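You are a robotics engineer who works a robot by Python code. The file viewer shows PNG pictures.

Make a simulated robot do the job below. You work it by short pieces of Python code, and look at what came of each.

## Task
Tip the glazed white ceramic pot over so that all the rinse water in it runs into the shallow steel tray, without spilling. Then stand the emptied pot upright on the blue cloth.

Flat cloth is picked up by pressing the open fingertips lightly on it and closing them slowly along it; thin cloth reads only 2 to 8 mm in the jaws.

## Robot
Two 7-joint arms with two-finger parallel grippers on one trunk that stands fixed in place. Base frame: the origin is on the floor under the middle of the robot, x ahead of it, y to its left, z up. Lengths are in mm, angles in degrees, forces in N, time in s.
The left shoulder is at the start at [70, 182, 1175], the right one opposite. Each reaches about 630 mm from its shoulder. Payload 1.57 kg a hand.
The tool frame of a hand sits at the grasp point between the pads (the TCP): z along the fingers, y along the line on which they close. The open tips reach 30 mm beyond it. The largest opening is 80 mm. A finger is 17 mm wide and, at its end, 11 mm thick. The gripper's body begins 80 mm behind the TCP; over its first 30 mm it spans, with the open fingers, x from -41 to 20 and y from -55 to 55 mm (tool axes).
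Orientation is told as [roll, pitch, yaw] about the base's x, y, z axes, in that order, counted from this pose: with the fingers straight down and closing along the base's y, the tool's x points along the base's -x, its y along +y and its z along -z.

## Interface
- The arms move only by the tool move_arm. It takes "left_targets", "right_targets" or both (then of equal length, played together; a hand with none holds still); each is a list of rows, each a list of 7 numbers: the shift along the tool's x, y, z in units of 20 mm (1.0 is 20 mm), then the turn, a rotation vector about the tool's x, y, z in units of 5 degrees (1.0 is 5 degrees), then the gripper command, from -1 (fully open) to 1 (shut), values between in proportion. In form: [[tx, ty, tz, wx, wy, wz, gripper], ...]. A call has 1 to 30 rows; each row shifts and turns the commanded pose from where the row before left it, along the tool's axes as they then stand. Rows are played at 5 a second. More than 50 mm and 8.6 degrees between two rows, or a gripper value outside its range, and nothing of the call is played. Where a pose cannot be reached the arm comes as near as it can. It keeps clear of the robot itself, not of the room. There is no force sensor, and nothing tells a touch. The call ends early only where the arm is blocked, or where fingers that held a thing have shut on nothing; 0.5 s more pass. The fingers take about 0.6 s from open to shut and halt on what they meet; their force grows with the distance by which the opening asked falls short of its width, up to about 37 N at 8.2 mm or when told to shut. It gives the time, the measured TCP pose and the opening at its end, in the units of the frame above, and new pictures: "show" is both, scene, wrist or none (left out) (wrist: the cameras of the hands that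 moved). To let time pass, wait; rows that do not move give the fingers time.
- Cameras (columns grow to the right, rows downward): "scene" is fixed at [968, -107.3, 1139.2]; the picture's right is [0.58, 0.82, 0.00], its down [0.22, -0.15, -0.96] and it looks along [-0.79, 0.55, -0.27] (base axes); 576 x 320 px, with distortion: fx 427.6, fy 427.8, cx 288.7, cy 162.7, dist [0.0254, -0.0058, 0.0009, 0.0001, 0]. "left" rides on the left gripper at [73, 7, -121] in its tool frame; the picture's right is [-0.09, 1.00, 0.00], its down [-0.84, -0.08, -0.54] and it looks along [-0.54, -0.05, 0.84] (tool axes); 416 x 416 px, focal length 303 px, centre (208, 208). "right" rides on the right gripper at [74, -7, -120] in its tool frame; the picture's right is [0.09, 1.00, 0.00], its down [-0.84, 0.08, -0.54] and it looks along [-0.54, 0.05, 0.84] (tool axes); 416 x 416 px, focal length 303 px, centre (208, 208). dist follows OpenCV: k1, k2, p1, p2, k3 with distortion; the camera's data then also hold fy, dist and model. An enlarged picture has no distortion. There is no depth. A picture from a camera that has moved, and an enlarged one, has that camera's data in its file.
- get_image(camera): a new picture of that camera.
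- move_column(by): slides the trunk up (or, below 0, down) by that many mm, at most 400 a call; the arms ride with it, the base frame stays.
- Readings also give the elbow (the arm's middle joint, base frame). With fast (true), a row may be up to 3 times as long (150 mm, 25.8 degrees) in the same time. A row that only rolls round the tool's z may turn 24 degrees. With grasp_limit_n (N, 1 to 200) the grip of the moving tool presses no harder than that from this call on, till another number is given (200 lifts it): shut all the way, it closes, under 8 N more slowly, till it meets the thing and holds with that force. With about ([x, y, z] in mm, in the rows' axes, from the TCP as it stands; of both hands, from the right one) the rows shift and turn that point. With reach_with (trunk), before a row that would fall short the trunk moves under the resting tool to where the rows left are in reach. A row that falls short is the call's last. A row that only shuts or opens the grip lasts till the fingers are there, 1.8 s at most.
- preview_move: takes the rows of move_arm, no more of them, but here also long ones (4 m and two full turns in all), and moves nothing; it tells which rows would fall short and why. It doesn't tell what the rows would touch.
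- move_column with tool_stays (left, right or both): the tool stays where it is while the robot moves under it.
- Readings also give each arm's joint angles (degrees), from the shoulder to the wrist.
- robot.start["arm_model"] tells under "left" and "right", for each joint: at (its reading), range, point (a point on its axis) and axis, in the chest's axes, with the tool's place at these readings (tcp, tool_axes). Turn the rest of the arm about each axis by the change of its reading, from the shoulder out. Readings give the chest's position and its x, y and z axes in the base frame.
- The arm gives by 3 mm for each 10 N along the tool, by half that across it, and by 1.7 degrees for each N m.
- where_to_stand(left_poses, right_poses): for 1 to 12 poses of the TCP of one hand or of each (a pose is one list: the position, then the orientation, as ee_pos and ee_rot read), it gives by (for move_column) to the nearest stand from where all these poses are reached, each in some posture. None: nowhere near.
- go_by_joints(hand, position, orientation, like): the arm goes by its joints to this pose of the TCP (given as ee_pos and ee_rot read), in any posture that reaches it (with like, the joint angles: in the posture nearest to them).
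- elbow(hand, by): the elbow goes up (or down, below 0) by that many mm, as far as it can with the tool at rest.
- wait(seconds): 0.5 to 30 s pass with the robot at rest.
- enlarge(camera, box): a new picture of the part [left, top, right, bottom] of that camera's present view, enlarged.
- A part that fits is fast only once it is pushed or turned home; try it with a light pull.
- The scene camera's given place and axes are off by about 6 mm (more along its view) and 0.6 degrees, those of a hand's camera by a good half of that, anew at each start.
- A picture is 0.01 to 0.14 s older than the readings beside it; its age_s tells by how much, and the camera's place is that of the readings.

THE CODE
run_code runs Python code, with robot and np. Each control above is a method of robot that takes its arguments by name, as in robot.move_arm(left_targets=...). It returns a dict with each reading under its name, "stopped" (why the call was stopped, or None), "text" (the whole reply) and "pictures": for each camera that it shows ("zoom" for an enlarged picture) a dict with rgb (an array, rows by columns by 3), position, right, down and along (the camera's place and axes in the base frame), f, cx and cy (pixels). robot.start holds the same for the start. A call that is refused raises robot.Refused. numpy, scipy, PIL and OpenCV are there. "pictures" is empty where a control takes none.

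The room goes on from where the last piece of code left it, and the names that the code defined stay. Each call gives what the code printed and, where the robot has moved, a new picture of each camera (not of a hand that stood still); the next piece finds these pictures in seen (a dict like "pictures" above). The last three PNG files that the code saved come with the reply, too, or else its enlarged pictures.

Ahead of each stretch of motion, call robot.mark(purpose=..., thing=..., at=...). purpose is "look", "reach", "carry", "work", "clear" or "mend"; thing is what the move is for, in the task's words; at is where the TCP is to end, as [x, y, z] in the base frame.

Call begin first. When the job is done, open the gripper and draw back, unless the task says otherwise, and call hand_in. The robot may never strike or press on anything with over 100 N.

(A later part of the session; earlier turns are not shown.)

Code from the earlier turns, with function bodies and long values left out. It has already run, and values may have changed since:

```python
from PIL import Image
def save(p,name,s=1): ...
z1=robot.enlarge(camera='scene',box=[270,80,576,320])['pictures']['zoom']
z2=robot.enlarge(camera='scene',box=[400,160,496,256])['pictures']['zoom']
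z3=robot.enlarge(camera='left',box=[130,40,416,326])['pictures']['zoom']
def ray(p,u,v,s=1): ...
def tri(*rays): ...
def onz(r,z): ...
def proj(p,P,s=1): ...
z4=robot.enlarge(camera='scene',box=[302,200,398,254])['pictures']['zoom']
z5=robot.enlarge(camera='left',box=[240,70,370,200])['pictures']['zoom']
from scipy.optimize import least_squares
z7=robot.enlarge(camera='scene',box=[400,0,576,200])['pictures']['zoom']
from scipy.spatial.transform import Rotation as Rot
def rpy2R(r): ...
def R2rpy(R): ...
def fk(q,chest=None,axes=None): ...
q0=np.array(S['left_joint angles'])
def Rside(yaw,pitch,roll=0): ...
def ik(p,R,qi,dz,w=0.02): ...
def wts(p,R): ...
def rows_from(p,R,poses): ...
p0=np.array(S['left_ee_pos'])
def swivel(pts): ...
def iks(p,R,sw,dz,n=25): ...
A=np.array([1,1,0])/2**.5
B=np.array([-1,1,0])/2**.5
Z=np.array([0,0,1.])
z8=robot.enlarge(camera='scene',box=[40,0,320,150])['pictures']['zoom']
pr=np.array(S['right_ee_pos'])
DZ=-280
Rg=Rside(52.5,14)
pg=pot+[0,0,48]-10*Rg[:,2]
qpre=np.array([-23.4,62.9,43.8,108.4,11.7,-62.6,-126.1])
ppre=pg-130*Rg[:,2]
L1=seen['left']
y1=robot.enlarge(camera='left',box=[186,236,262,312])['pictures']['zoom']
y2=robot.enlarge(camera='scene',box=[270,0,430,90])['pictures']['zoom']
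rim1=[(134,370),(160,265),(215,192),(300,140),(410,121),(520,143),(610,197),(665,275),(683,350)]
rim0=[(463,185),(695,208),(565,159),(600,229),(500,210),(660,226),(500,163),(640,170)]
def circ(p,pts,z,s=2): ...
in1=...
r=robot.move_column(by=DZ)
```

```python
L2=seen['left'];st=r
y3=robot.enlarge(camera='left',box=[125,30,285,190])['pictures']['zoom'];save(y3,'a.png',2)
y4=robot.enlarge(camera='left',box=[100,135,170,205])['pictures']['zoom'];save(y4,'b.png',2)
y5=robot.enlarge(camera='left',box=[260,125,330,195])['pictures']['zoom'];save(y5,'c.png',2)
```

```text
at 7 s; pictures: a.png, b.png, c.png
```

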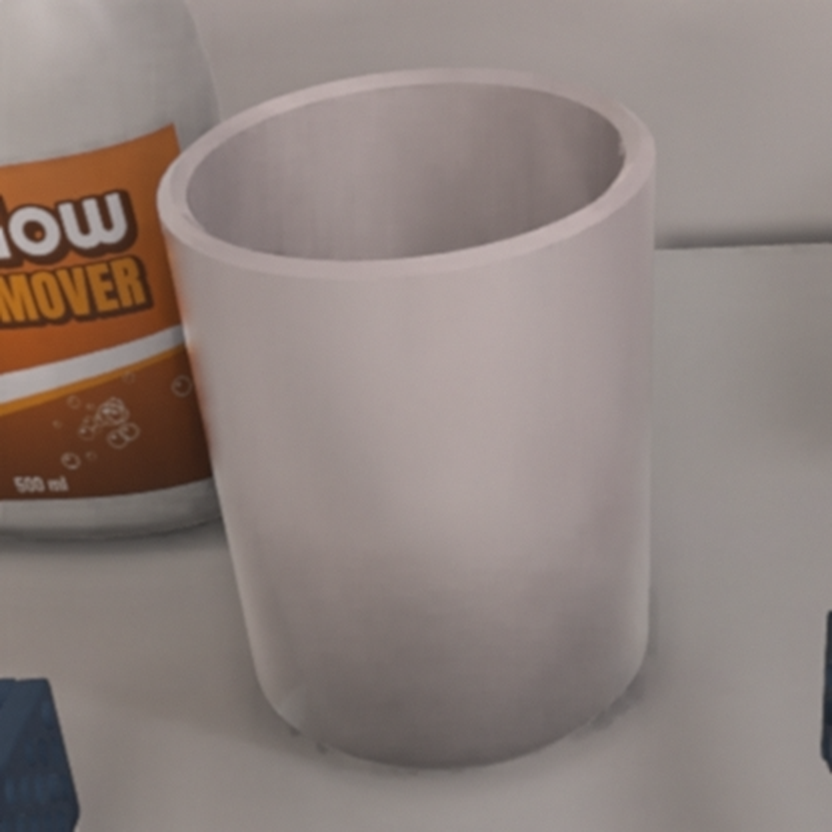

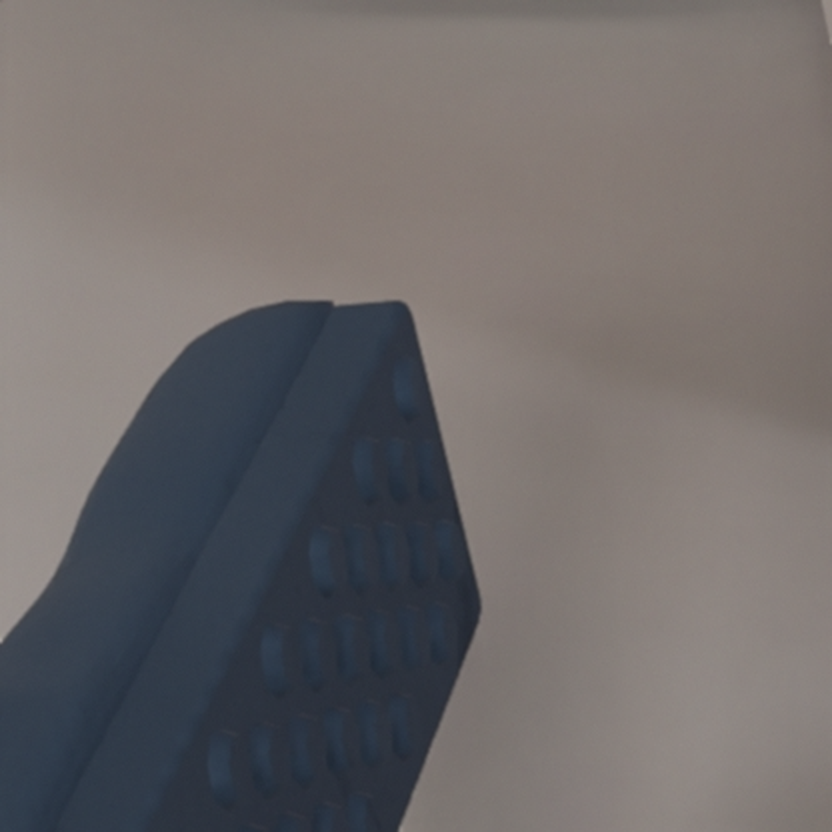

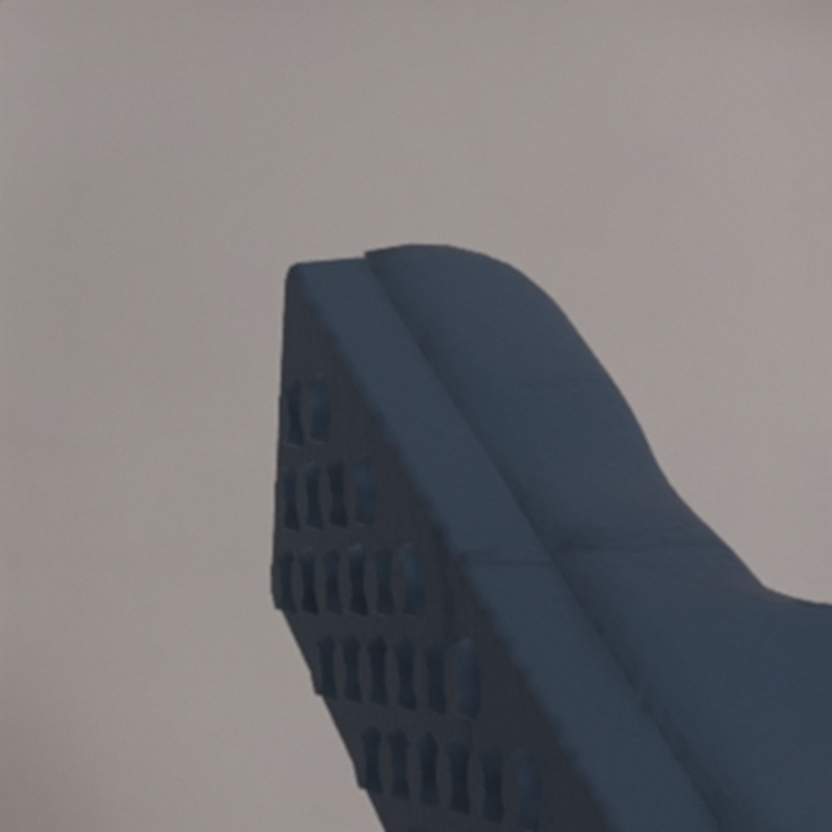

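```python
rim2=[(157,205),(175,163),(220,124),(320,86),(450,68),(550,78),(625,108),(656,155)]
in2=[(187,198),(230,138),(320,102),(450,83),(550,92),(622,145),(590,202),(500,240),(370,260),(260,252),(205,228)]
for z in (830,833,835,837,840): print(z,circ(y3,rim2,z),circ(y3,in2,z),circ(y1,in1,z))
for z in (748,750,752): print('base',z,circ(y3,[(265,695),(320,743),(430,766),(540,748),(610,705),(645,655)],z))
pc=np.array(st['left_ee_pos']);Rc=rpy2R(st['left_ee_rot'])
def totool(r): return Rc.T@(r[0]-pc),Rc.T@r[1]
for p,a in [(y4,(409,302)),(y4,(482,606)),(y5,(288,265)),(y5,(274,600))]: print(onz(totool(ray(p,*a,2)),30))
```

```text
830 (array([468.2, 705. ,  41. ]), np.float64(0.7)) (array([467.5, 704. ,  35.8]), np.float64(0.7)) (array([447.3, 679.6,  32.2]), np.float64(0.5))
833 (array([463.6, 698.7,  39.8]), np.float64(0.7)) (array([462.9, 697.7,  34.7]), np.float64(0.7)) (array([446.3, 678.1,  31.9]), np.float64(0.5))
835 (array([460.5, 694.4,  39. ]), np.float64(0.7)) (array([459.8, 693.5,  34. ]), np.float64(0.7)) (array([445.5, 677.1,  31.7]), np.float64(0.5))
837 (array([457.5, 690.2,  38.2]), np.float64(0.7)) (array([456.7, 689.3,  33.3]), np.float64(0.7)) (array([444.8, 676.1,  31.6]), np.float64(0.5))
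840 (array([452.8, 683.8,  37. ]), np.float64(0.7)) (array([452.1, 682.9,  32.3]), np.float64(0.7)) (array([443.7, 674.6,  31.3]), np.float64(0.5))
base 748 (array([456.6, 688.9,  38.2]), np.float64(0.3))
base 750 (array([455. , 686.7,  37.8]), np.float64(0.2))
base 752 (array([453.4, 684.5,  37.4]), np.float64(0.2))
[ 10.9 -37.7  30. ]
[ -4.7 -37.7  30. ]
[11.  41.6 30. ]
[-5.4 41.7 30. ]
at 7 s; pictures: none, as the robot has not moved
```

```python
def corr(p,c):
    q=dict(p);Rm=np.stack([p['right'],p['down'],p['along']],1)
    q['position']=p['position']+Rm@c[:3]
    R2=Rm@Rot.from_rotvec(np.radians(c[3:6])).as_matrix()
    q['right'],q['down'],q['along']=R2.T;return q
cl=[((427,456),(252,340)),((708,469),(502,518)),((401,613),(71,570)),((767,637),(305,699))]
def dist(r,P): return np.cross(P-r[0],r[1])
def res(x):
    cL,cS=x[:6],x[6:12];cx,cy,zr,ro,ri,zt=x[12:18];o=[]
    o+=list(cL/np.array([2.5,2.5,3.5,.3,.3,.3]))+list(cS/np.array([5,5,8,.5,.5,.5]))
    t=[onz(totool(ray(corr(p,cL),*a,2)),30) for p,a in [(y4,(409,302)),(y4,(482,606)),(y5,(288,265)),(y5,(274,600))]]
    o+=list(((t[0]+t[1])/2-[0,-40,30])[:2]/.4)+list(((t[2]+t[3])/2-[0,40,30])[:2]/.4)
    for p,c,pts,rr,sg in [(y1,cL,rim1,ro,1.2),(y1,cL,in1,ri,1.2),(y3,cL,rim2,ro,1.2),(y3,cL,in2,ri,1.2),(z2,cS,rim0,ro,1.5)]:
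        o+=[(np.linalg.norm(onz(ray(corr(p,c),*a,2),zr)[:2]-[cx,cy])-rr)/sg for a in pts]
    for a,b in cl:
        P,e=tri(ray(corr(z1,cS),*a,2),ray(corr(z3,cL),*b,2));o+=list(dist(ray(corr(z1,cS),*a,2),P)/.7)+[(P[2]-zt-1.5)/1.5]
    P,e=tri(ray(corr(L1,cL),88,151),ray(corr(z7,cS),779,336,2));o+=list(dist(ray(corr(L1,cL),88,151),P)/1)
    o+=list(dist(ray(corr(z8,cS),316,546,2),pr-30*Z)/1.5)+list(dist(ray(corr(z8,cS),949,376,2),p0-30*Z)/1.5)
    return np.array(o)
f=least_squares(res,np.r_[np.zeros(12),446,677,838,35.5,31.5,750]);print(f.x.round(2).tolist(),f.cost)
cL,cS=f.x[:6],f.x[6:12]
for z in (752,755,758): print('base',z,circ(corr(y3,cL),[(265,695),(320,743),(430,766),(540,748),(610,705),(645,655)],z))
for a,b in [((315,420),(88,525)),((380,166),(495,112)),((822,192),(716,345))]: print(tri(ray(corr(z4,cS),*a,2),ray(corr(z5,cL),*b,2)))
ab=lambda P:np.array([P@A,P@B,P[2]])
for z in (762,765,768):
    print(z,[ab(onz(ray(corr(z4,cS),*a,2),z)) for a in [(305,432),(360,155),(833,180),(838,470)]],[ab(onz(ray(corr(z5,cL),*a,2),z)) for a in [(65,525),(495,88),(738,345)]])
print('cloth',[tri(ray(corr(z1,cS),*a,2),ray(corr(z3,cL),*b,2))[0] for a,b in cl])
pot=np.array([f.x[12],f.x[13],f.x[17]])
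poses=[(pot+[0,0,47]-b*Rg[:,2],Rg,-1) for b in (110,80,60,40,30,20,15,10,5,0,-5)]
print(robot.preview_move(left_targets=rows_from(pc,Rc,poses))['text'])
```

```text
[-2.5, 2.7, -0.04, -0.06, 0.31, -0.18, -0.08, -2.09, 1.44, 0.53, -0.62, 0.41, 439.95, 669.6, 844.27, 34.97, 30.47, 760.61] 11.786945745748636
base 752 (array([449.5, 681.7,  37. ]), np.float64(0.2))
base 755 (array([447.1, 678.4,  36.4]), np.float64(0.2))
base 758 (array([444.7, 675.1,  35.8]), np.float64(0.2))
(array([355.8, 408. , 774.9]), [np.float64(0.7979783762021959), np.float64(0.7979783762024047)])
(array([270. , 495.3, 772.6]), [np.float64(0.6596605577533036), np.float64(0.6596605577533655)])
(array([327.3, 554. , 770.9]), [np.float64(1.5801820681883785), np.float64(1.580182068188359)])
762 [array([535.8,  59. , 762. ]), array([534.3, 190.1, 762. ]), array([627.1, 191.5, 762. ]), array([627.4,  58.2, 762. ])] [array([541.7,  30.7, 762. ]), array([542.1, 163.3, 762. ]), array([630.4, 164. , 762. ])]
765 [array([536.3,  52.5, 765. ]), array([534.9, 182.6, 765. ]), array([626.9, 183.9, 765. ]), array([627.2,  51.8, 765. ])] [array([540.5,  31.3, 765. ]), array([541. , 163.1, 765. ]), array([628.7, 163.7, 765. ])]
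768 [array([536.9,  46. , 768. ]), array([535.5, 175.1, 768. ]), array([626.8, 176.4, 768. ]), array([627.1,  45.3, 768. ])] [array([539.4,  32. , 768. ]), array([539.8, 162.9, 768. ]), array([626.9, 163.5, 768. ])]
cloth [array([365.2, 351.7, 761.5]), array([497. , 498.4, 761.7]), array([512. , 223.8, 762.8]), array([643.2, 370.4, 762.4])]
every row is in reach
at 7 s; pictures: scene
```

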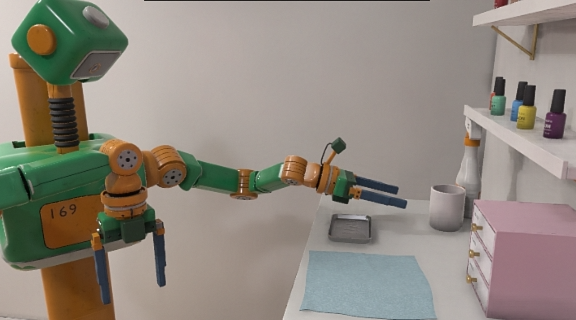

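```python
ZT=760.5
pg=np.array([440.2,669.9,ZT+43])-5*Rg[:,2]
def ease(n):
    s=np.arange(1,n+1)/n; return s*s*(3-2*s)
poses=[(pc+(pg-pc)*s,Rc,-1) for s in ease(10)]
robot.mark(purpose='reach',thing='glazed white ceramic pot',at=[float(x) for x in pg])
st=robot.move_arm(left_targets=rows_from(pc,Rc,poses));print(pg,st['text'])
```

```text
[437.2 666.1 804.7] t: 9.3
left_ee_pos: [436.5, 668.0, 805.4]
left_ee_rot: [0.1, 75.7, -127.5]
left_opening: 80.1
left_joint angles: [44.3, 66.7, -19.1, 47.1, 16.5, -29.4, -136.3]
left_elbow: [149.9, 379.4, 841.4]
right_ee_pos: [275.3, 46.4, 765.7]
right_ee_rot: [-0.1, 0.0, -0.1]
right_opening: 79.9
right_joint angles: [103.7, -0.6, -82.0, 96.1, -75.5, 96.1, -81.5]
right_elbow: [281.3, -156.0, 949.3]
left joints allow a turn about the tool's z of: [60.0, -360.0]
trunk travel left (down, up): [-532.0, 408.0]
chest position: [1.7, 2.6, 894.9]
chest axes: [[1.0, -0.0001, -0.0026], [0.0001, 1.0, -0.0027], [0.0026, 0.0027, 1.0]]
at 9 s; pictures: scene, left
```

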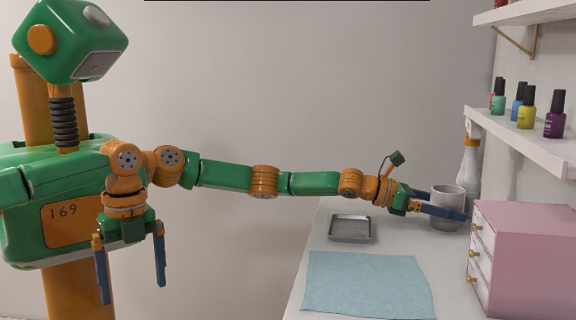

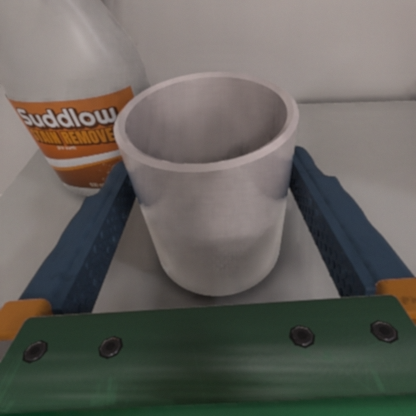

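```python
st=robot.move_arm(left_targets=[[0,0,0,0,0,0,1]],grasp_limit_n=30);print(st['text'])
y6=robot.enlarge(camera='left',box=[90,60,330,300])['pictures']['zoom'];save(y6,'a.png',2)
y7=robot.enlarge(camera='scene',box=[380,170,496,240])['pictures']['zoom'];save(y7,'b.png',2)
```

```text
t: 10.1
left_ee_pos: [437.2, 666.7, 804.6]
left_ee_rot: [0.1, 75.8, -127.5]
left_opening: 69.5
left_joint angles: [44.5, 66.5, -19.1, 46.8, 16.2, -29.1, -136.2]
left_elbow: [152.2, 379.8, 842.6]
right_ee_pos: [275.1, 46.2, 765.6]
right_ee_rot: [-0.1, 0.0, -0.1]
right_opening: 79.9
right_joint angles: [103.7, -0.8, -82.0, 96.0, -75.5, 96.1, -81.6]
right_elbow: [281.3, -156.0, 949.3]
left joints allow a turn about the tool's z of: [60.0, -360.0]
trunk travel left (down, up): [-532.0, 408.0]
chest position: [2.8, 1.4, 894.3]
chest axes: [[1.0, -0.0002, -0.0023], [0.0002, 1.0, -0.002], [0.0023, 0.002, 1.0]]
at 10 s; pictures: scene, left, a.png, b.png
```

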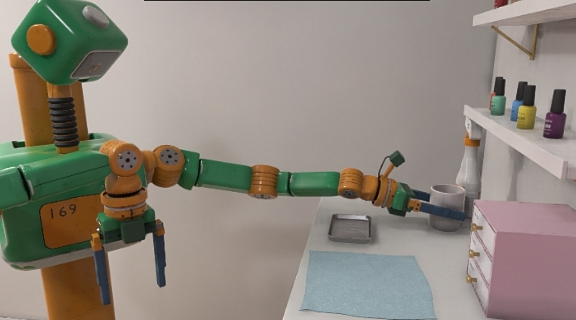

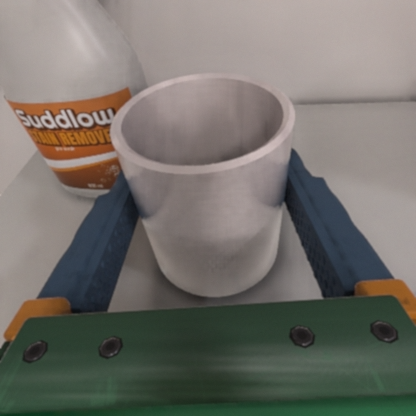

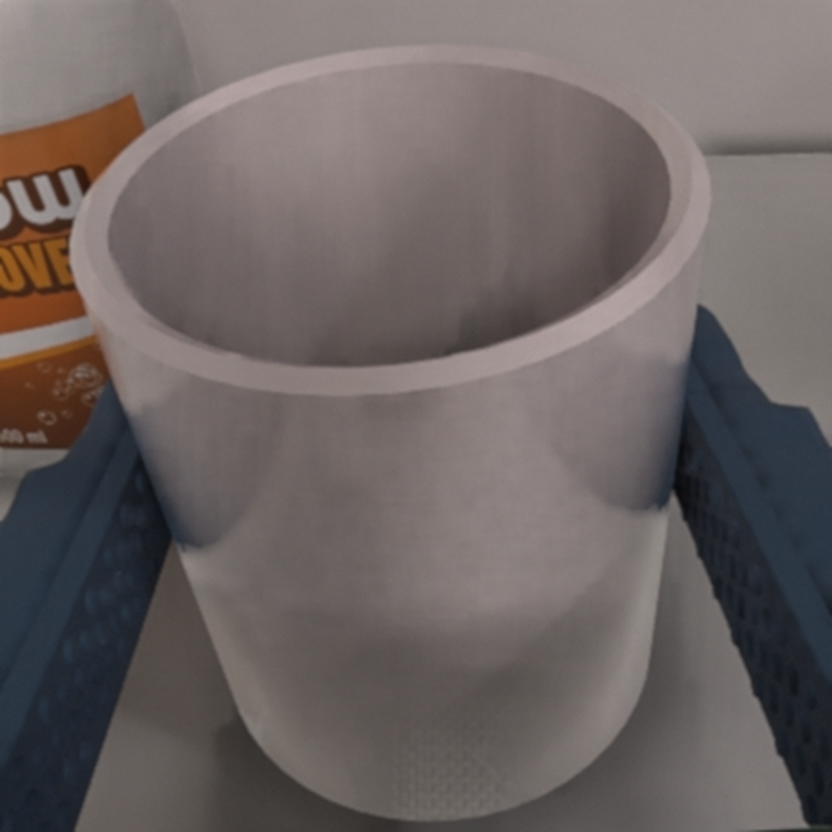

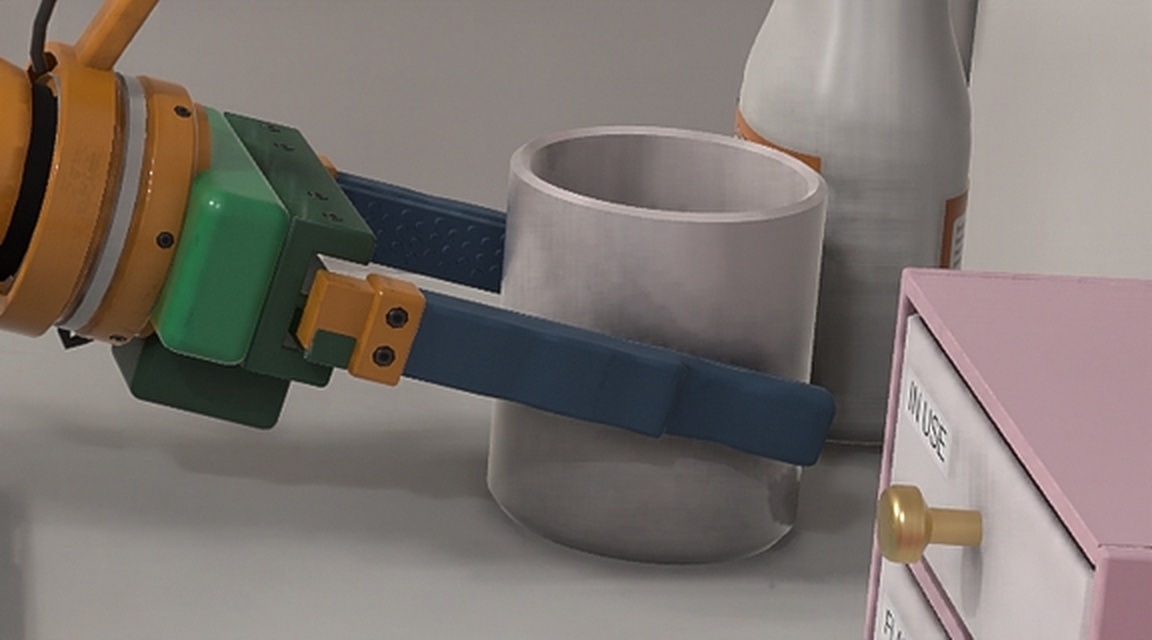

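```python
pG=np.array(st['left_ee_pos']);RG=rpy2R(st['left_ee_rot'])
in6=[(107,235),(130,175),(200,119),(300,79),(430,62),(550,80),(630,120),(670,190),(630,268),(540,327),(450,354),(350,366),(240,355),(150,312)]
rim6=[(69,250),(95,180),(150,128),(280,67),(430,44),(560,62),(660,110),(710,190)]
for z in (842,844,846): print(z,circ(corr(y6,cL),in6,z),circ(corr(y6,cL),rim6,z))
for z in (759,762,765): print('base',z,circ(corr(y6,cL),[(248,730),(300,783),(370,813),(440,821),(520,805),(590,765),(635,710)],z))
for z in (770,775,780): print('water',z,[round(np.linalg.norm(onz(ray(corr(y1,cL),*a,2),z)[:2]-circ(corr(y1,cL),in1,844.3)[0][:2]),1) for a in [(245,510),(320,438),(425,408),(520,428),(597,483)]])
def vol(t,L=78,r=30.5):
    y=np.linspace(0,2*r,400);w=2*np.sqrt(np.clip(r*r-(y-r)**2,0,None))
    return (w*np.clip(L-y*np.tan(np.radians(t)),0,None)).sum()*(y[1]-y[0])/1000
print([(t,round(vol(t))) for t in (55,60,65,70,75,80,85,88)])
```

```text
842 (array([442. , 673.7,  31.6]), np.float64(0.4)) (array([442.8, 674.5,  35.7]), np.float64(0.7))
844 (array([440. , 670.8,  30.6]), np.float64(0.3)) (array([440.8, 671.6,  34.5]), np.float64(0.7))
846 (array([438. , 667.9,  29.5]), np.float64(0.3)) (array([438.7, 668.7,  33.4]), np.float64(0.7))
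base 759 (array([443. , 673.7,  36.3]), np.float64(0.1))
base 762 (array([441.7, 671.8,  35.5]), np.float64(0.1))
base 765 (array([440.4, 670. ,  34.8]), np.float64(0.1))
water 770 [np.float64(33.1), np.float64(34.5), np.float64(35.1), np.float64(34.2), np.float64(33.0)]
water 775 [np.float64(31.2), np.float64(31.8), np.float64(32.1), np.float64(31.5), np.float64(31.1)]
water 780 [np.float64(29.4), np.float64(29.1), np.float64(29.2), np.float64(28.9), np.float64(29.4)]
[(55, 101), (60, 80), (65, 61), (70, 44), (75, 29), (80, 16), (85, 6), (88, 1)]
at 10 s; pictures: none, as the robot has not moved
```

```python
rimG=np.array([440.3,671.1,843.8])
rimT=RG.T@(rimG-pG);uT=RG.T@Z;dT=np.array([0,-1.,0]);fT=np.cross(dT,uT)
lipT=rimT+35*dT
ang=np.linspace(0,2*np.pi,48,endpoint=False)
potT=np.array([rimT-h*uT+35*(np.cos(a)*dT+np.sin(a)*fT) for h in np.linspace(0,84,29) for a in ang])
def box(x,y,z,n=(4,4,12)): return np.array([[i,j,k] for i in np.linspace(*x,n[0]) for j in np.linspace(*y,n[1]) for k in np.linspace(*z,n[2])])
handT=np.vstack([box((-10,10),(-50,-35),(-80,3),(4,3,30)),box((-9,9),(-46,-35),(3,30)),box((-10,10),(35,50),(-80,30)),box((-20,20),(-50,50),(-120,-80)),box((-41,-20),(-20,20),(-120,-80)),box((-36,36),(-36,36),(-240,-120)),box((55,98),(-10,25),(-165,-110))])
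def clear(p,R,T):
    W=T@R.T+p;a,b,z=W@A,W@B,W[:,2]
    d=lambda a0,a1,b0,b1,zt:np.sqrt(np.maximum(0,np.maximum(a0-a,a-a1))**2+np.maximum(0,np.maximum(b0-b,b-b1))**2+np.maximum(0,z-zt)**2).min()
    return round(d(536,626,32,163,775),1),round(d(490,950,-240,320,ZT),1)
Rz=lambda d:Rot.from_euler('z',d,degrees=True).as_matrix()
def Rtilt(t,yaw=-7.5): return Rot.from_rotvec(-A*np.radians(t)).as_matrix()@Rz(yaw)@RG
def pour_pose(t):
    zl=np.interp(t,[45,50,55,60,65,70,75,80,90,100,110,120],[845,840,834,826,818,811,806,803,798,793,792,792])
    bl=np.interp(t,[45,75,90,120],[106,106,103,98])
    R=Rtilt(t);return 581*A+bl*B+zl*Z-R@lipT,R
for t in (45,50,55,60,65,70,75,80,85,90,100,110,120):
    p,R=pour_pose(t);print(t,ab(p),clear(p,R,potT),clear(p,R,handT))
T0=45
pE,RE=pour_pose(T0)
sm=lambda s:np.clip(s,0,1)**2*(3-2*np.clip(s,0,1))
carry=[]
N=18
for i in range(1,N+1):
    s=i/N
    p=pG+(pE-pG)*sm((s-0.08)/0.92);p[2]=pG[2]+(pE[2]+3-pG[2])*sm(s/0.4)-3*sm((s-.7)/.3)
    carry.append((p,Rtilt(T0*sm((s-.45)/.55),-7.5*sm((s-0.08)/0.92)),1))
for p,R,g in carry: print(ab(p),clear(p,R,potT),clear(p,R,handT))
print(robot.preview_move(left_targets=rows_from(pG,RG,carry+[(*pour_pose(t),1) for t in range(55,126,10)]))['text'])
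```

```text
45 [575.6  53.4 842.2] (np.float64(10.6), np.float64(25.1)) (np.float64(23.3), np.float64(37.8))
50 [575.6  53.3 841.8] (np.float64(11.0), np.float64(25.5)) (np.float64(21.2), np.float64(35.7))
55 [575.6  53.7 840.4] (np.float64(10.8), np.float64(25.3)) (np.float64(18.4), np.float64(32.9))
60 [575.6  54.5 836.9] (np.float64(9.0), np.float64(23.5)) (np.float64(13.4), np.float64(27.9))
65 [575.6  55.6 833.4] (np.float64(7.8), np.float64(22.0)) (np.float64(8.6), np.float64(23.1))
70 [575.6  57.1 830.7] (np.float64(8.6), np.float64(21.8)) (np.float64(5.1), np.float64(19.6))
75 [575.6  59.  829.9] (np.float64(10.9), np.float64(23.8)) (np.float64(3.9), np.float64(18.4))
80 [575.6  60.3 830.9] (np.float64(15.0), np.float64(27.9)) (np.float64(4.8), np.float64(19.3))
85 [575.6  61.9 832.2] (np.float64(19.2), np.float64(32.7)) (np.float64(6.5), np.float64(21.0))
90 [575.6  63.8 833.2] (np.float64(23.0), np.float64(37.5)) (np.float64(8.1), np.float64(22.6))
100 [575.6  68.9 834.5] (np.float64(18.0), np.float64(32.5)) (np.float64(6.7), np.float64(17.2))
110 [575.6  74.9 838.5] (np.float64(17.0), np.float64(31.5)) (np.float64(9.5), np.float64(16.3))
120 [575.6  81.7 842.1] (np.float64(17.0), np.float64(31.5)) (np.float64(13.5), np.float64(11.3))
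[780.6 162.3 806.7] (np.float64(124.9), np.float64(1.4)) (np.float64(32.6), np.float64(26.1))
[779.9 161.9 812.3] (np.float64(124.2), np.float64(6.9)) (np.float64(37.5), np.float64(31.6))
[775.5 159.6 819.9] (np.float64(119.8), np.float64(14.6)) (np.float64(40.7), np.float64(39.2))
[767.4 155.3 828.3] (np.float64(112.0), np.float64(23.0)) (np.float64(45.0), np.float64(47.6))
[756.2 149.3 836.1] (np.float64(101.9), np.float64(30.8)) (np.float64(49.8), np.float64(55.5))
[742.5 142.1 842.2] (np.float64(89.7), np.float64(36.9)) (np.float64(52.3), np.float64(61.6))
[726.8 133.7 845.1] (np.float64(75.5), np.float64(39.8)) (np.float64(51.3), np.float64(64.5))
[709.5 124.6 845.2] (np.float64(59.6), np.float64(39.9)) (np.float64(50.1), np.float64(64.6))
[691.4 114.9 845.2] (np.float64(43.9), np.float64(39.2)) (np.float64(49.8), np.float64(64.3))
[672.9 105.1 845.2] (np.float64(30.7), np.float64(37.3)) (np.float64(49.0), np.float64(63.5))
[654.5  95.3 845.2] (np.float64(23.2), np.float64(34.7)) (np.float64(47.8), np.float64(61.2))
[636.8  85.9 845.2] (np.float64(18.5), np.float64(32.1)) (np.float64(46.3), np.float64(56.7))
[620.3  77.2 845.1] (np.float64(15.3), np.float64(29.8)) (np.float64(41.3), np.float64(52.1))
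[605.7  69.4 844.7] (np.float64(13.4), np.float64(27.9)) (np.float64(33.6), np.float64(47.6))
[593.3  62.8 843.9] (np.float64(12.0), np.float64(26.5)) (np.float64(29.2), np.float64(43.7))
[583.8  57.8 843.1] (np.float64(11.1), np.float64(25.6)) (np.float64(26.1), np.float64(40.6))
[577.7  54.5 842.5] (np.float64(10.7), np.float64(25.2)) (np.float64(24.0), np.float64(38.5))
[575.6  53.4 842.2] (np.float64(10.6), np.float64(25.1)) (np.float64(23.3), np.float64(37.8))
every row is in reach
at 10 s; pictures: scene
```

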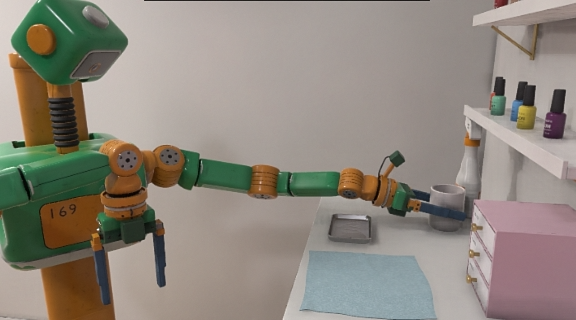

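```python
robot.mark(purpose='carry',thing='glazed white ceramic pot',at=[float(x) for x in pE])
st=robot.move_arm(left_targets=rows_from(pG,RG,carry));print(pE,R2rpy(RE),st['text'])
y8=robot.enlarge(camera='left',box=[90,60,330,300])['pictures']['zoom'];save(y8,'a.png',2)
y9=robot.enlarge(camera='scene',box=[240,140,440,255])['pictures']['zoom'];save(y9,'b.png',2)
```

```text
[369.2 444.7 842.2] [ 76.3  43.3 -64.7] t: 14.2
left_ee_pos: [368.8, 444.6, 839.7]
left_ee_rot: [76.5, 43.2, -64.5]
left_opening: 69.4
left_joint angles: [44.0, 116.4, -62.4, 138.3, -0.9, -60.0, -22.0]
left_elbow: [24.4, 386.0, 959.6]
right_ee_pos: [275.2, 46.5, 765.6]
right_ee_rot: [-0.1, 0.0, 0.0]
right_opening: 79.9
right_joint angles: [103.7, -0.7, -82.1, 95.9, -75.5, 96.1, -81.7]
right_elbow: [281.3, -156.0, 949.3]
left joints allow a turn about the tool's z of: [200.0, -270.0]
trunk travel left (down, up): [-532.0, 408.0]
chest position: [2.5, 1.9, 894.3]
chest axes: [[1.0, 0.0, -0.0021], [0.0, 1.0, -0.0026], [0.0021, 0.0026, 1.0]]
at 14 s; pictures: scene, left, a.png, b.png
```

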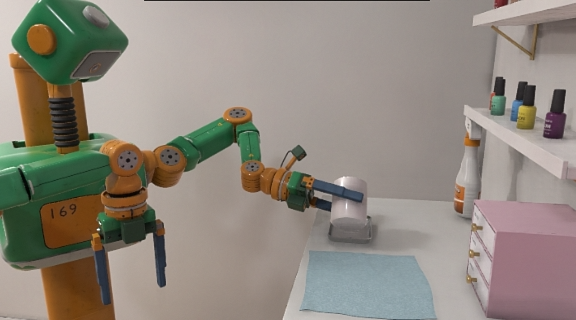

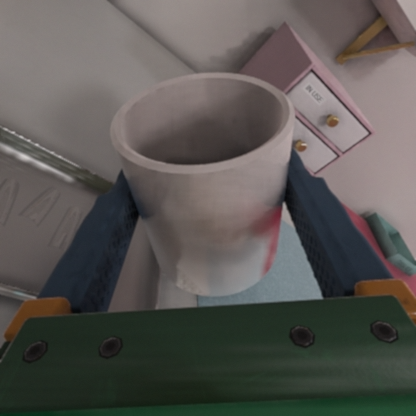

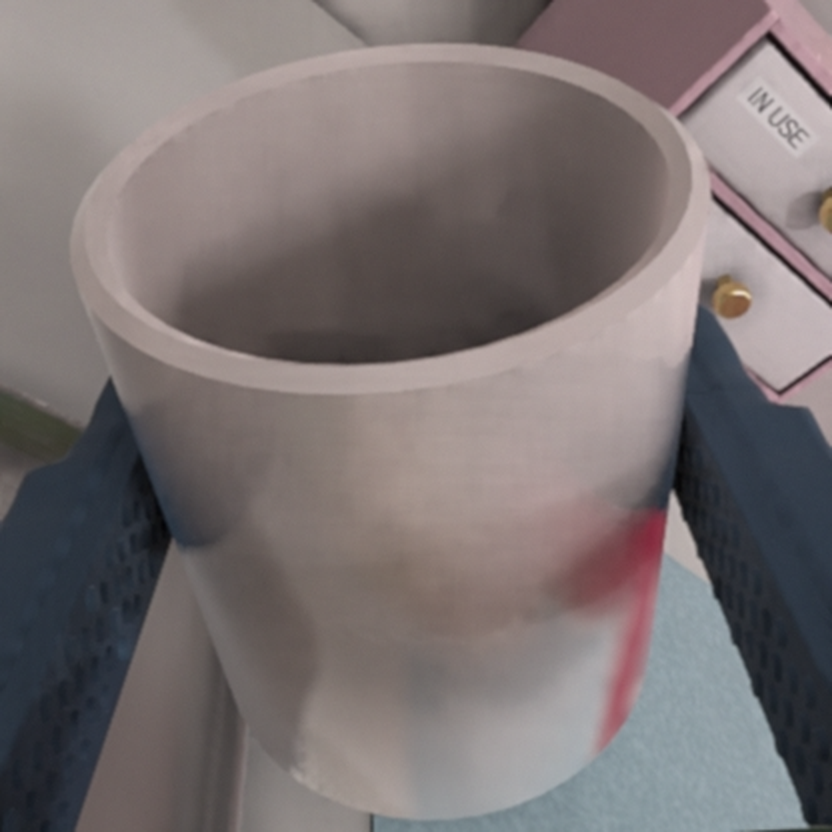

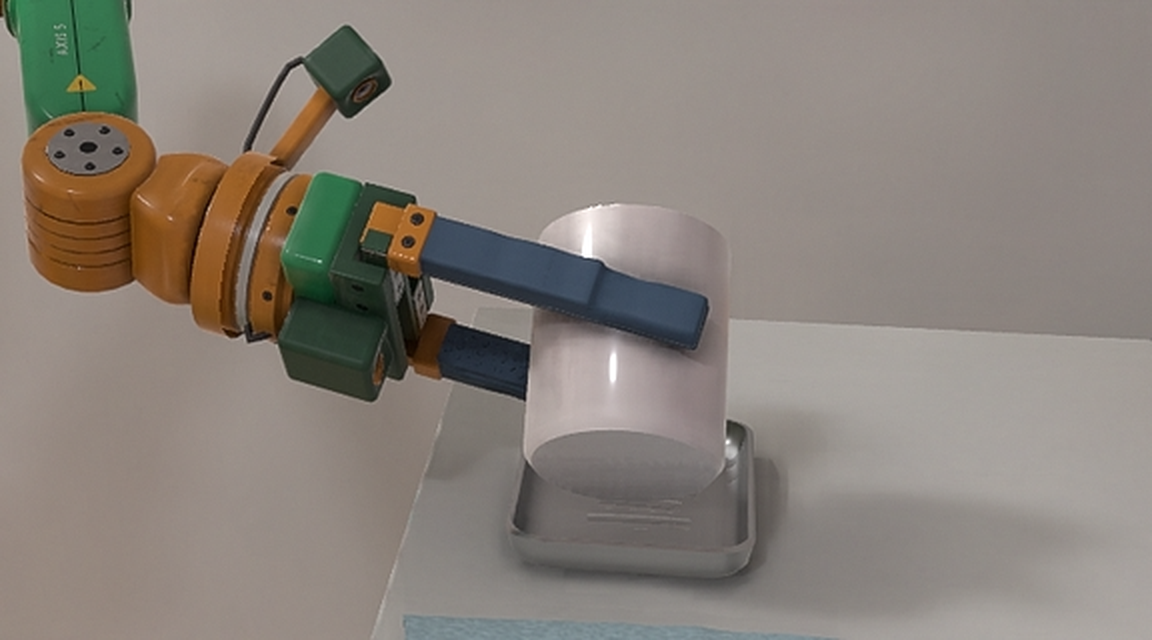

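```python
from PIL import ImageDraw
L3=seen['left']
pc=np.array(st['left_ee_pos']);Rc=rpy2R(st['left_ee_rot'])
def overlay(p,c,name,s=2):
    im=Image.fromarray(np.asarray(p['rgb']).astype(np.uint8));im=im.resize((im.width*s,im.height*s),Image.LANCZOS);d=ImageDraw.Draw(im);q=corr(p,c)
    C=[a*A+b*B+774*Z for a,b in [(537,33),(625,33),(625,162),(537,162),(537,33)]]
    d.line([tuple(x) for x in proj(q,C,s)],fill=(255,0,0))
    lip=pc+Rc@lipT
    d.line([tuple(x) for x in proj(q,[lip,[lip[0],lip[1],762]],s)],fill=(0,255,0))
    for x in proj(q,np.vstack([potT[:48],potT[-48:]])@Rc.T+pc,s): d.ellipse([*(x-1),*(x+1)],fill=(0,0,255))
    im.save(name)
overlay(L3,cL,'a.png');overlay(y9,cS,'b.png')
print(ab(pc+Rc@lipT))
```

```text
[580.5 106.2 842.4]
at 14 s; pictures: a.png, b.png
```

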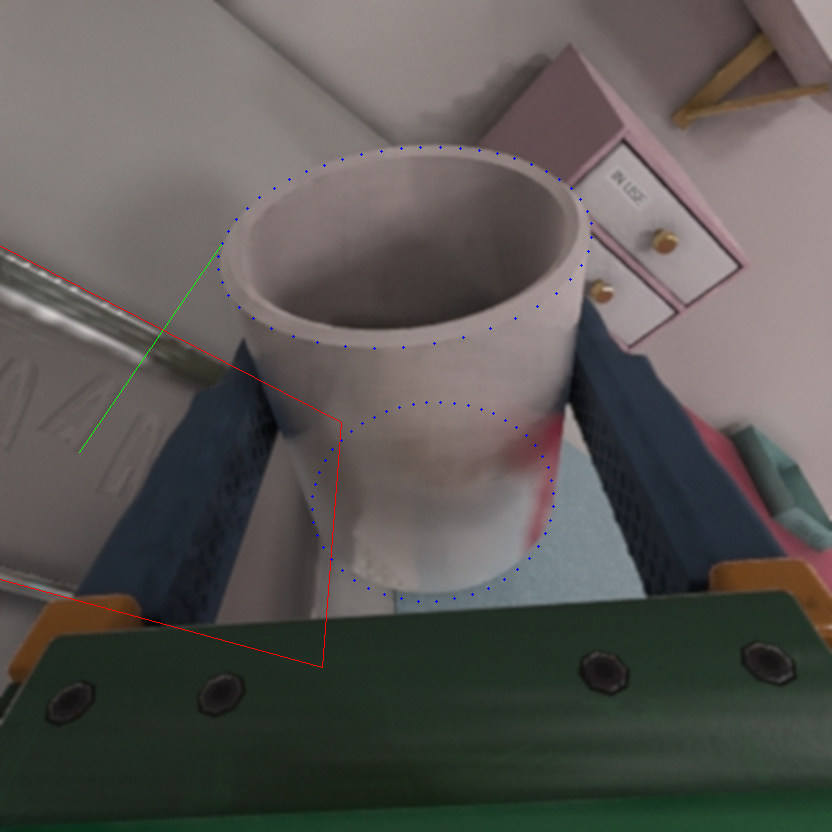

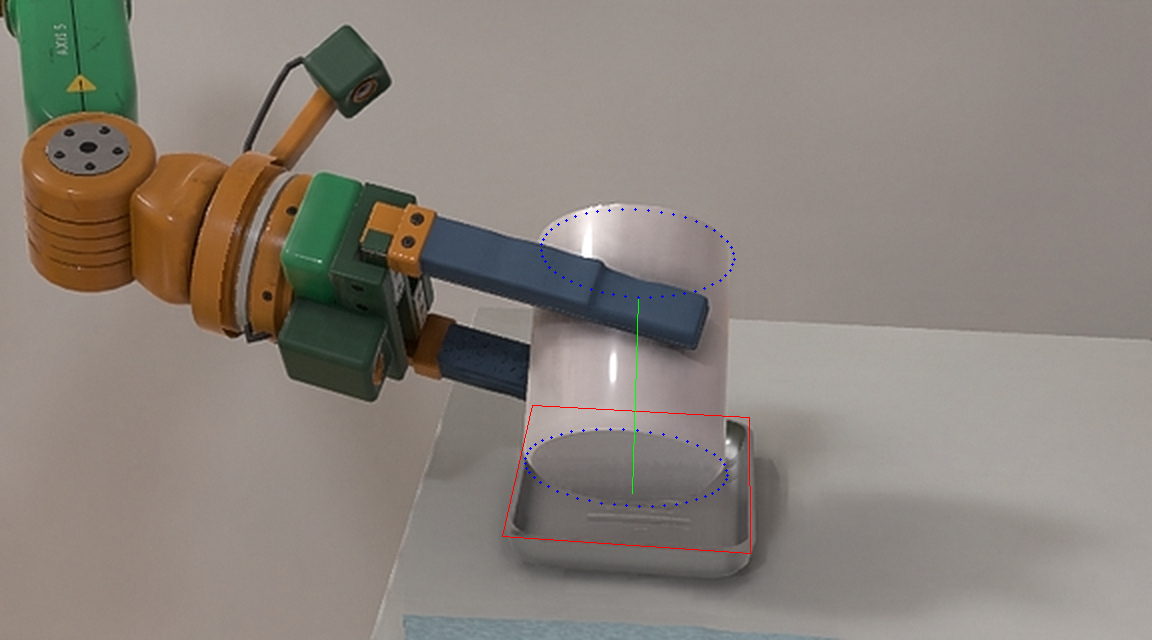

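```python
def pour_pose(t):
    zl=np.interp(t,[45,50,55,60,65,70,75,80,90,100,110,120],[842.5,838,833,826.5,820,814,809,805,799,795,793,793])
    bl=np.interp(t,[45,72,90,120],[106,104,100,98]);al=np.interp(t,[45,65],[580.5,582])
    R=Rtilt(t);return al*A+bl*B+zl*Z-R@lipT,R
ts=[47.5,51.5,56,60.5,64.5,68,71,73.5,76,78.5,81,83.5,86,88.5,91,94,97.5,101.5,106,110.5,114.5,117,118]
pour=[(*pour_pose(t),1) for t in ts]
print(min(min(clear(p,R,handT)) for p,R,g in pour),min(min(clear(p,R,potT)) for p,R,g in pour))
rows=rows_from(pc,Rc,pour)
pv=robot.preview_move(left_targets=rows)['text'];print(pv)
if 'every row' in pv:
    robot.mark(purpose='work',thing='rinse water from the pot into the shallow steel tray',at=[float(x) for x in pour[-1][0]])
    st=robot.move_arm(left_targets=rows);print(pour[-1][0],st['text'])
    save(robot.enlarge(camera='left',box=[0,0,320,320])['pictures']['zoom'],'a.png',2)
    save(robot.enlarge(camera='scene',box=[240,140,440,255])['pictures']['zoom'],'b.png',2)
```

```text
6.8 8.5
every row is in reach
[351.1 464.3 842.5] t: 19.2
left_ee_pos: [351.6, 465.5, 844.2]
left_ee_rot: [97.3, -26.9, -60.9]
left_opening: 69.4
left_joint angles: [66.2, 115.2, -97.9, 132.2, -39.8, -61.1, 64.7]
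left_elbow: [0.8, 387.6, 921.5]
right_ee_pos: [275.2, 46.4, 765.6]
right_ee_rot: [-0.1, 0.0, -0.1]
right_opening: 79.9
right_joint angles: [103.7, -0.7, -82.1, 95.9, -75.5, 96.1, -81.7]
right_elbow: [281.3, -156.0, 949.3]
left joints allow a turn about the tool's z of: [290.0, -180.0]
trunk travel left (down, up): [-532.0, 408.0]
chest position: [2.4, 1.8, 894.3]
chest axes: [[1.0, 0.0, -0.0019], [0.0, 1.0, -0.0025], [0.0019, 0.0025, 1.0]]
at 19 s; pictures: scene, left, a.png, b.png
```

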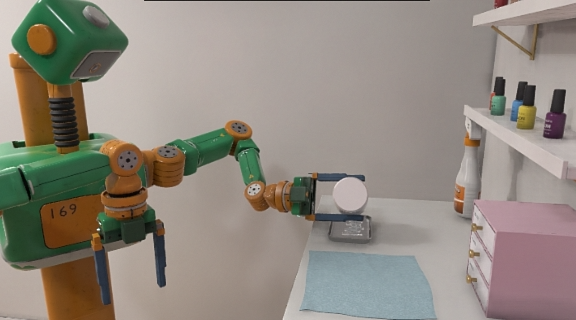

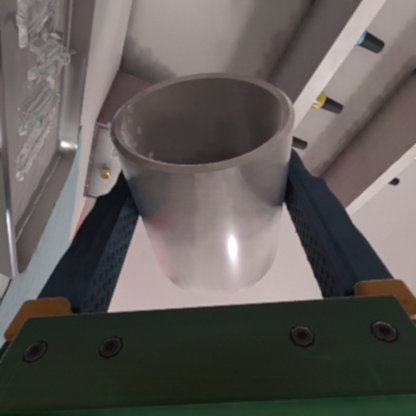

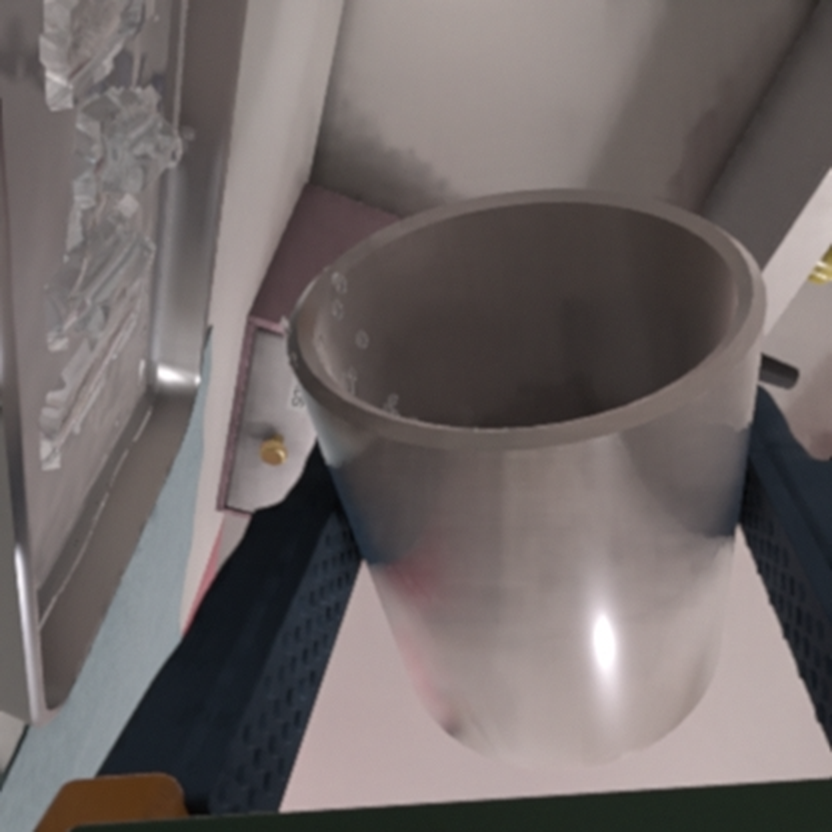

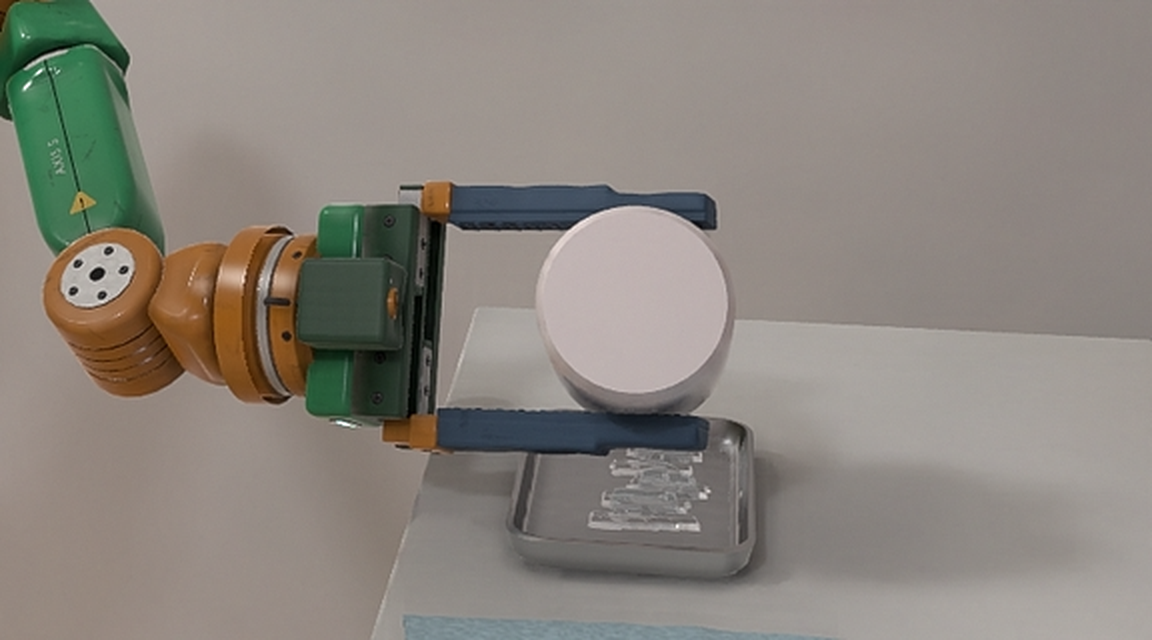

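```python
save(robot.enlarge(camera='left',box=[80,80,190,190])['pictures']['zoom'],'a.png',2)
st=robot.wait(seconds=2.5)
save(robot.enlarge(camera='left',box=[80,80,190,190])['pictures']['zoom'],'b.png',2)
save(robot.enlarge(camera='scene',box=[302,200,398,254])['pictures']['zoom'],'c.png',2)
print(st['left_ee_pos'],st['left_ee_rot'])
```

```text
[351.5, 465.5, 844.1] [97.2, -26.9, -60.9]
at 24 s; pictures: scene, a.png, b.png, c.png
```

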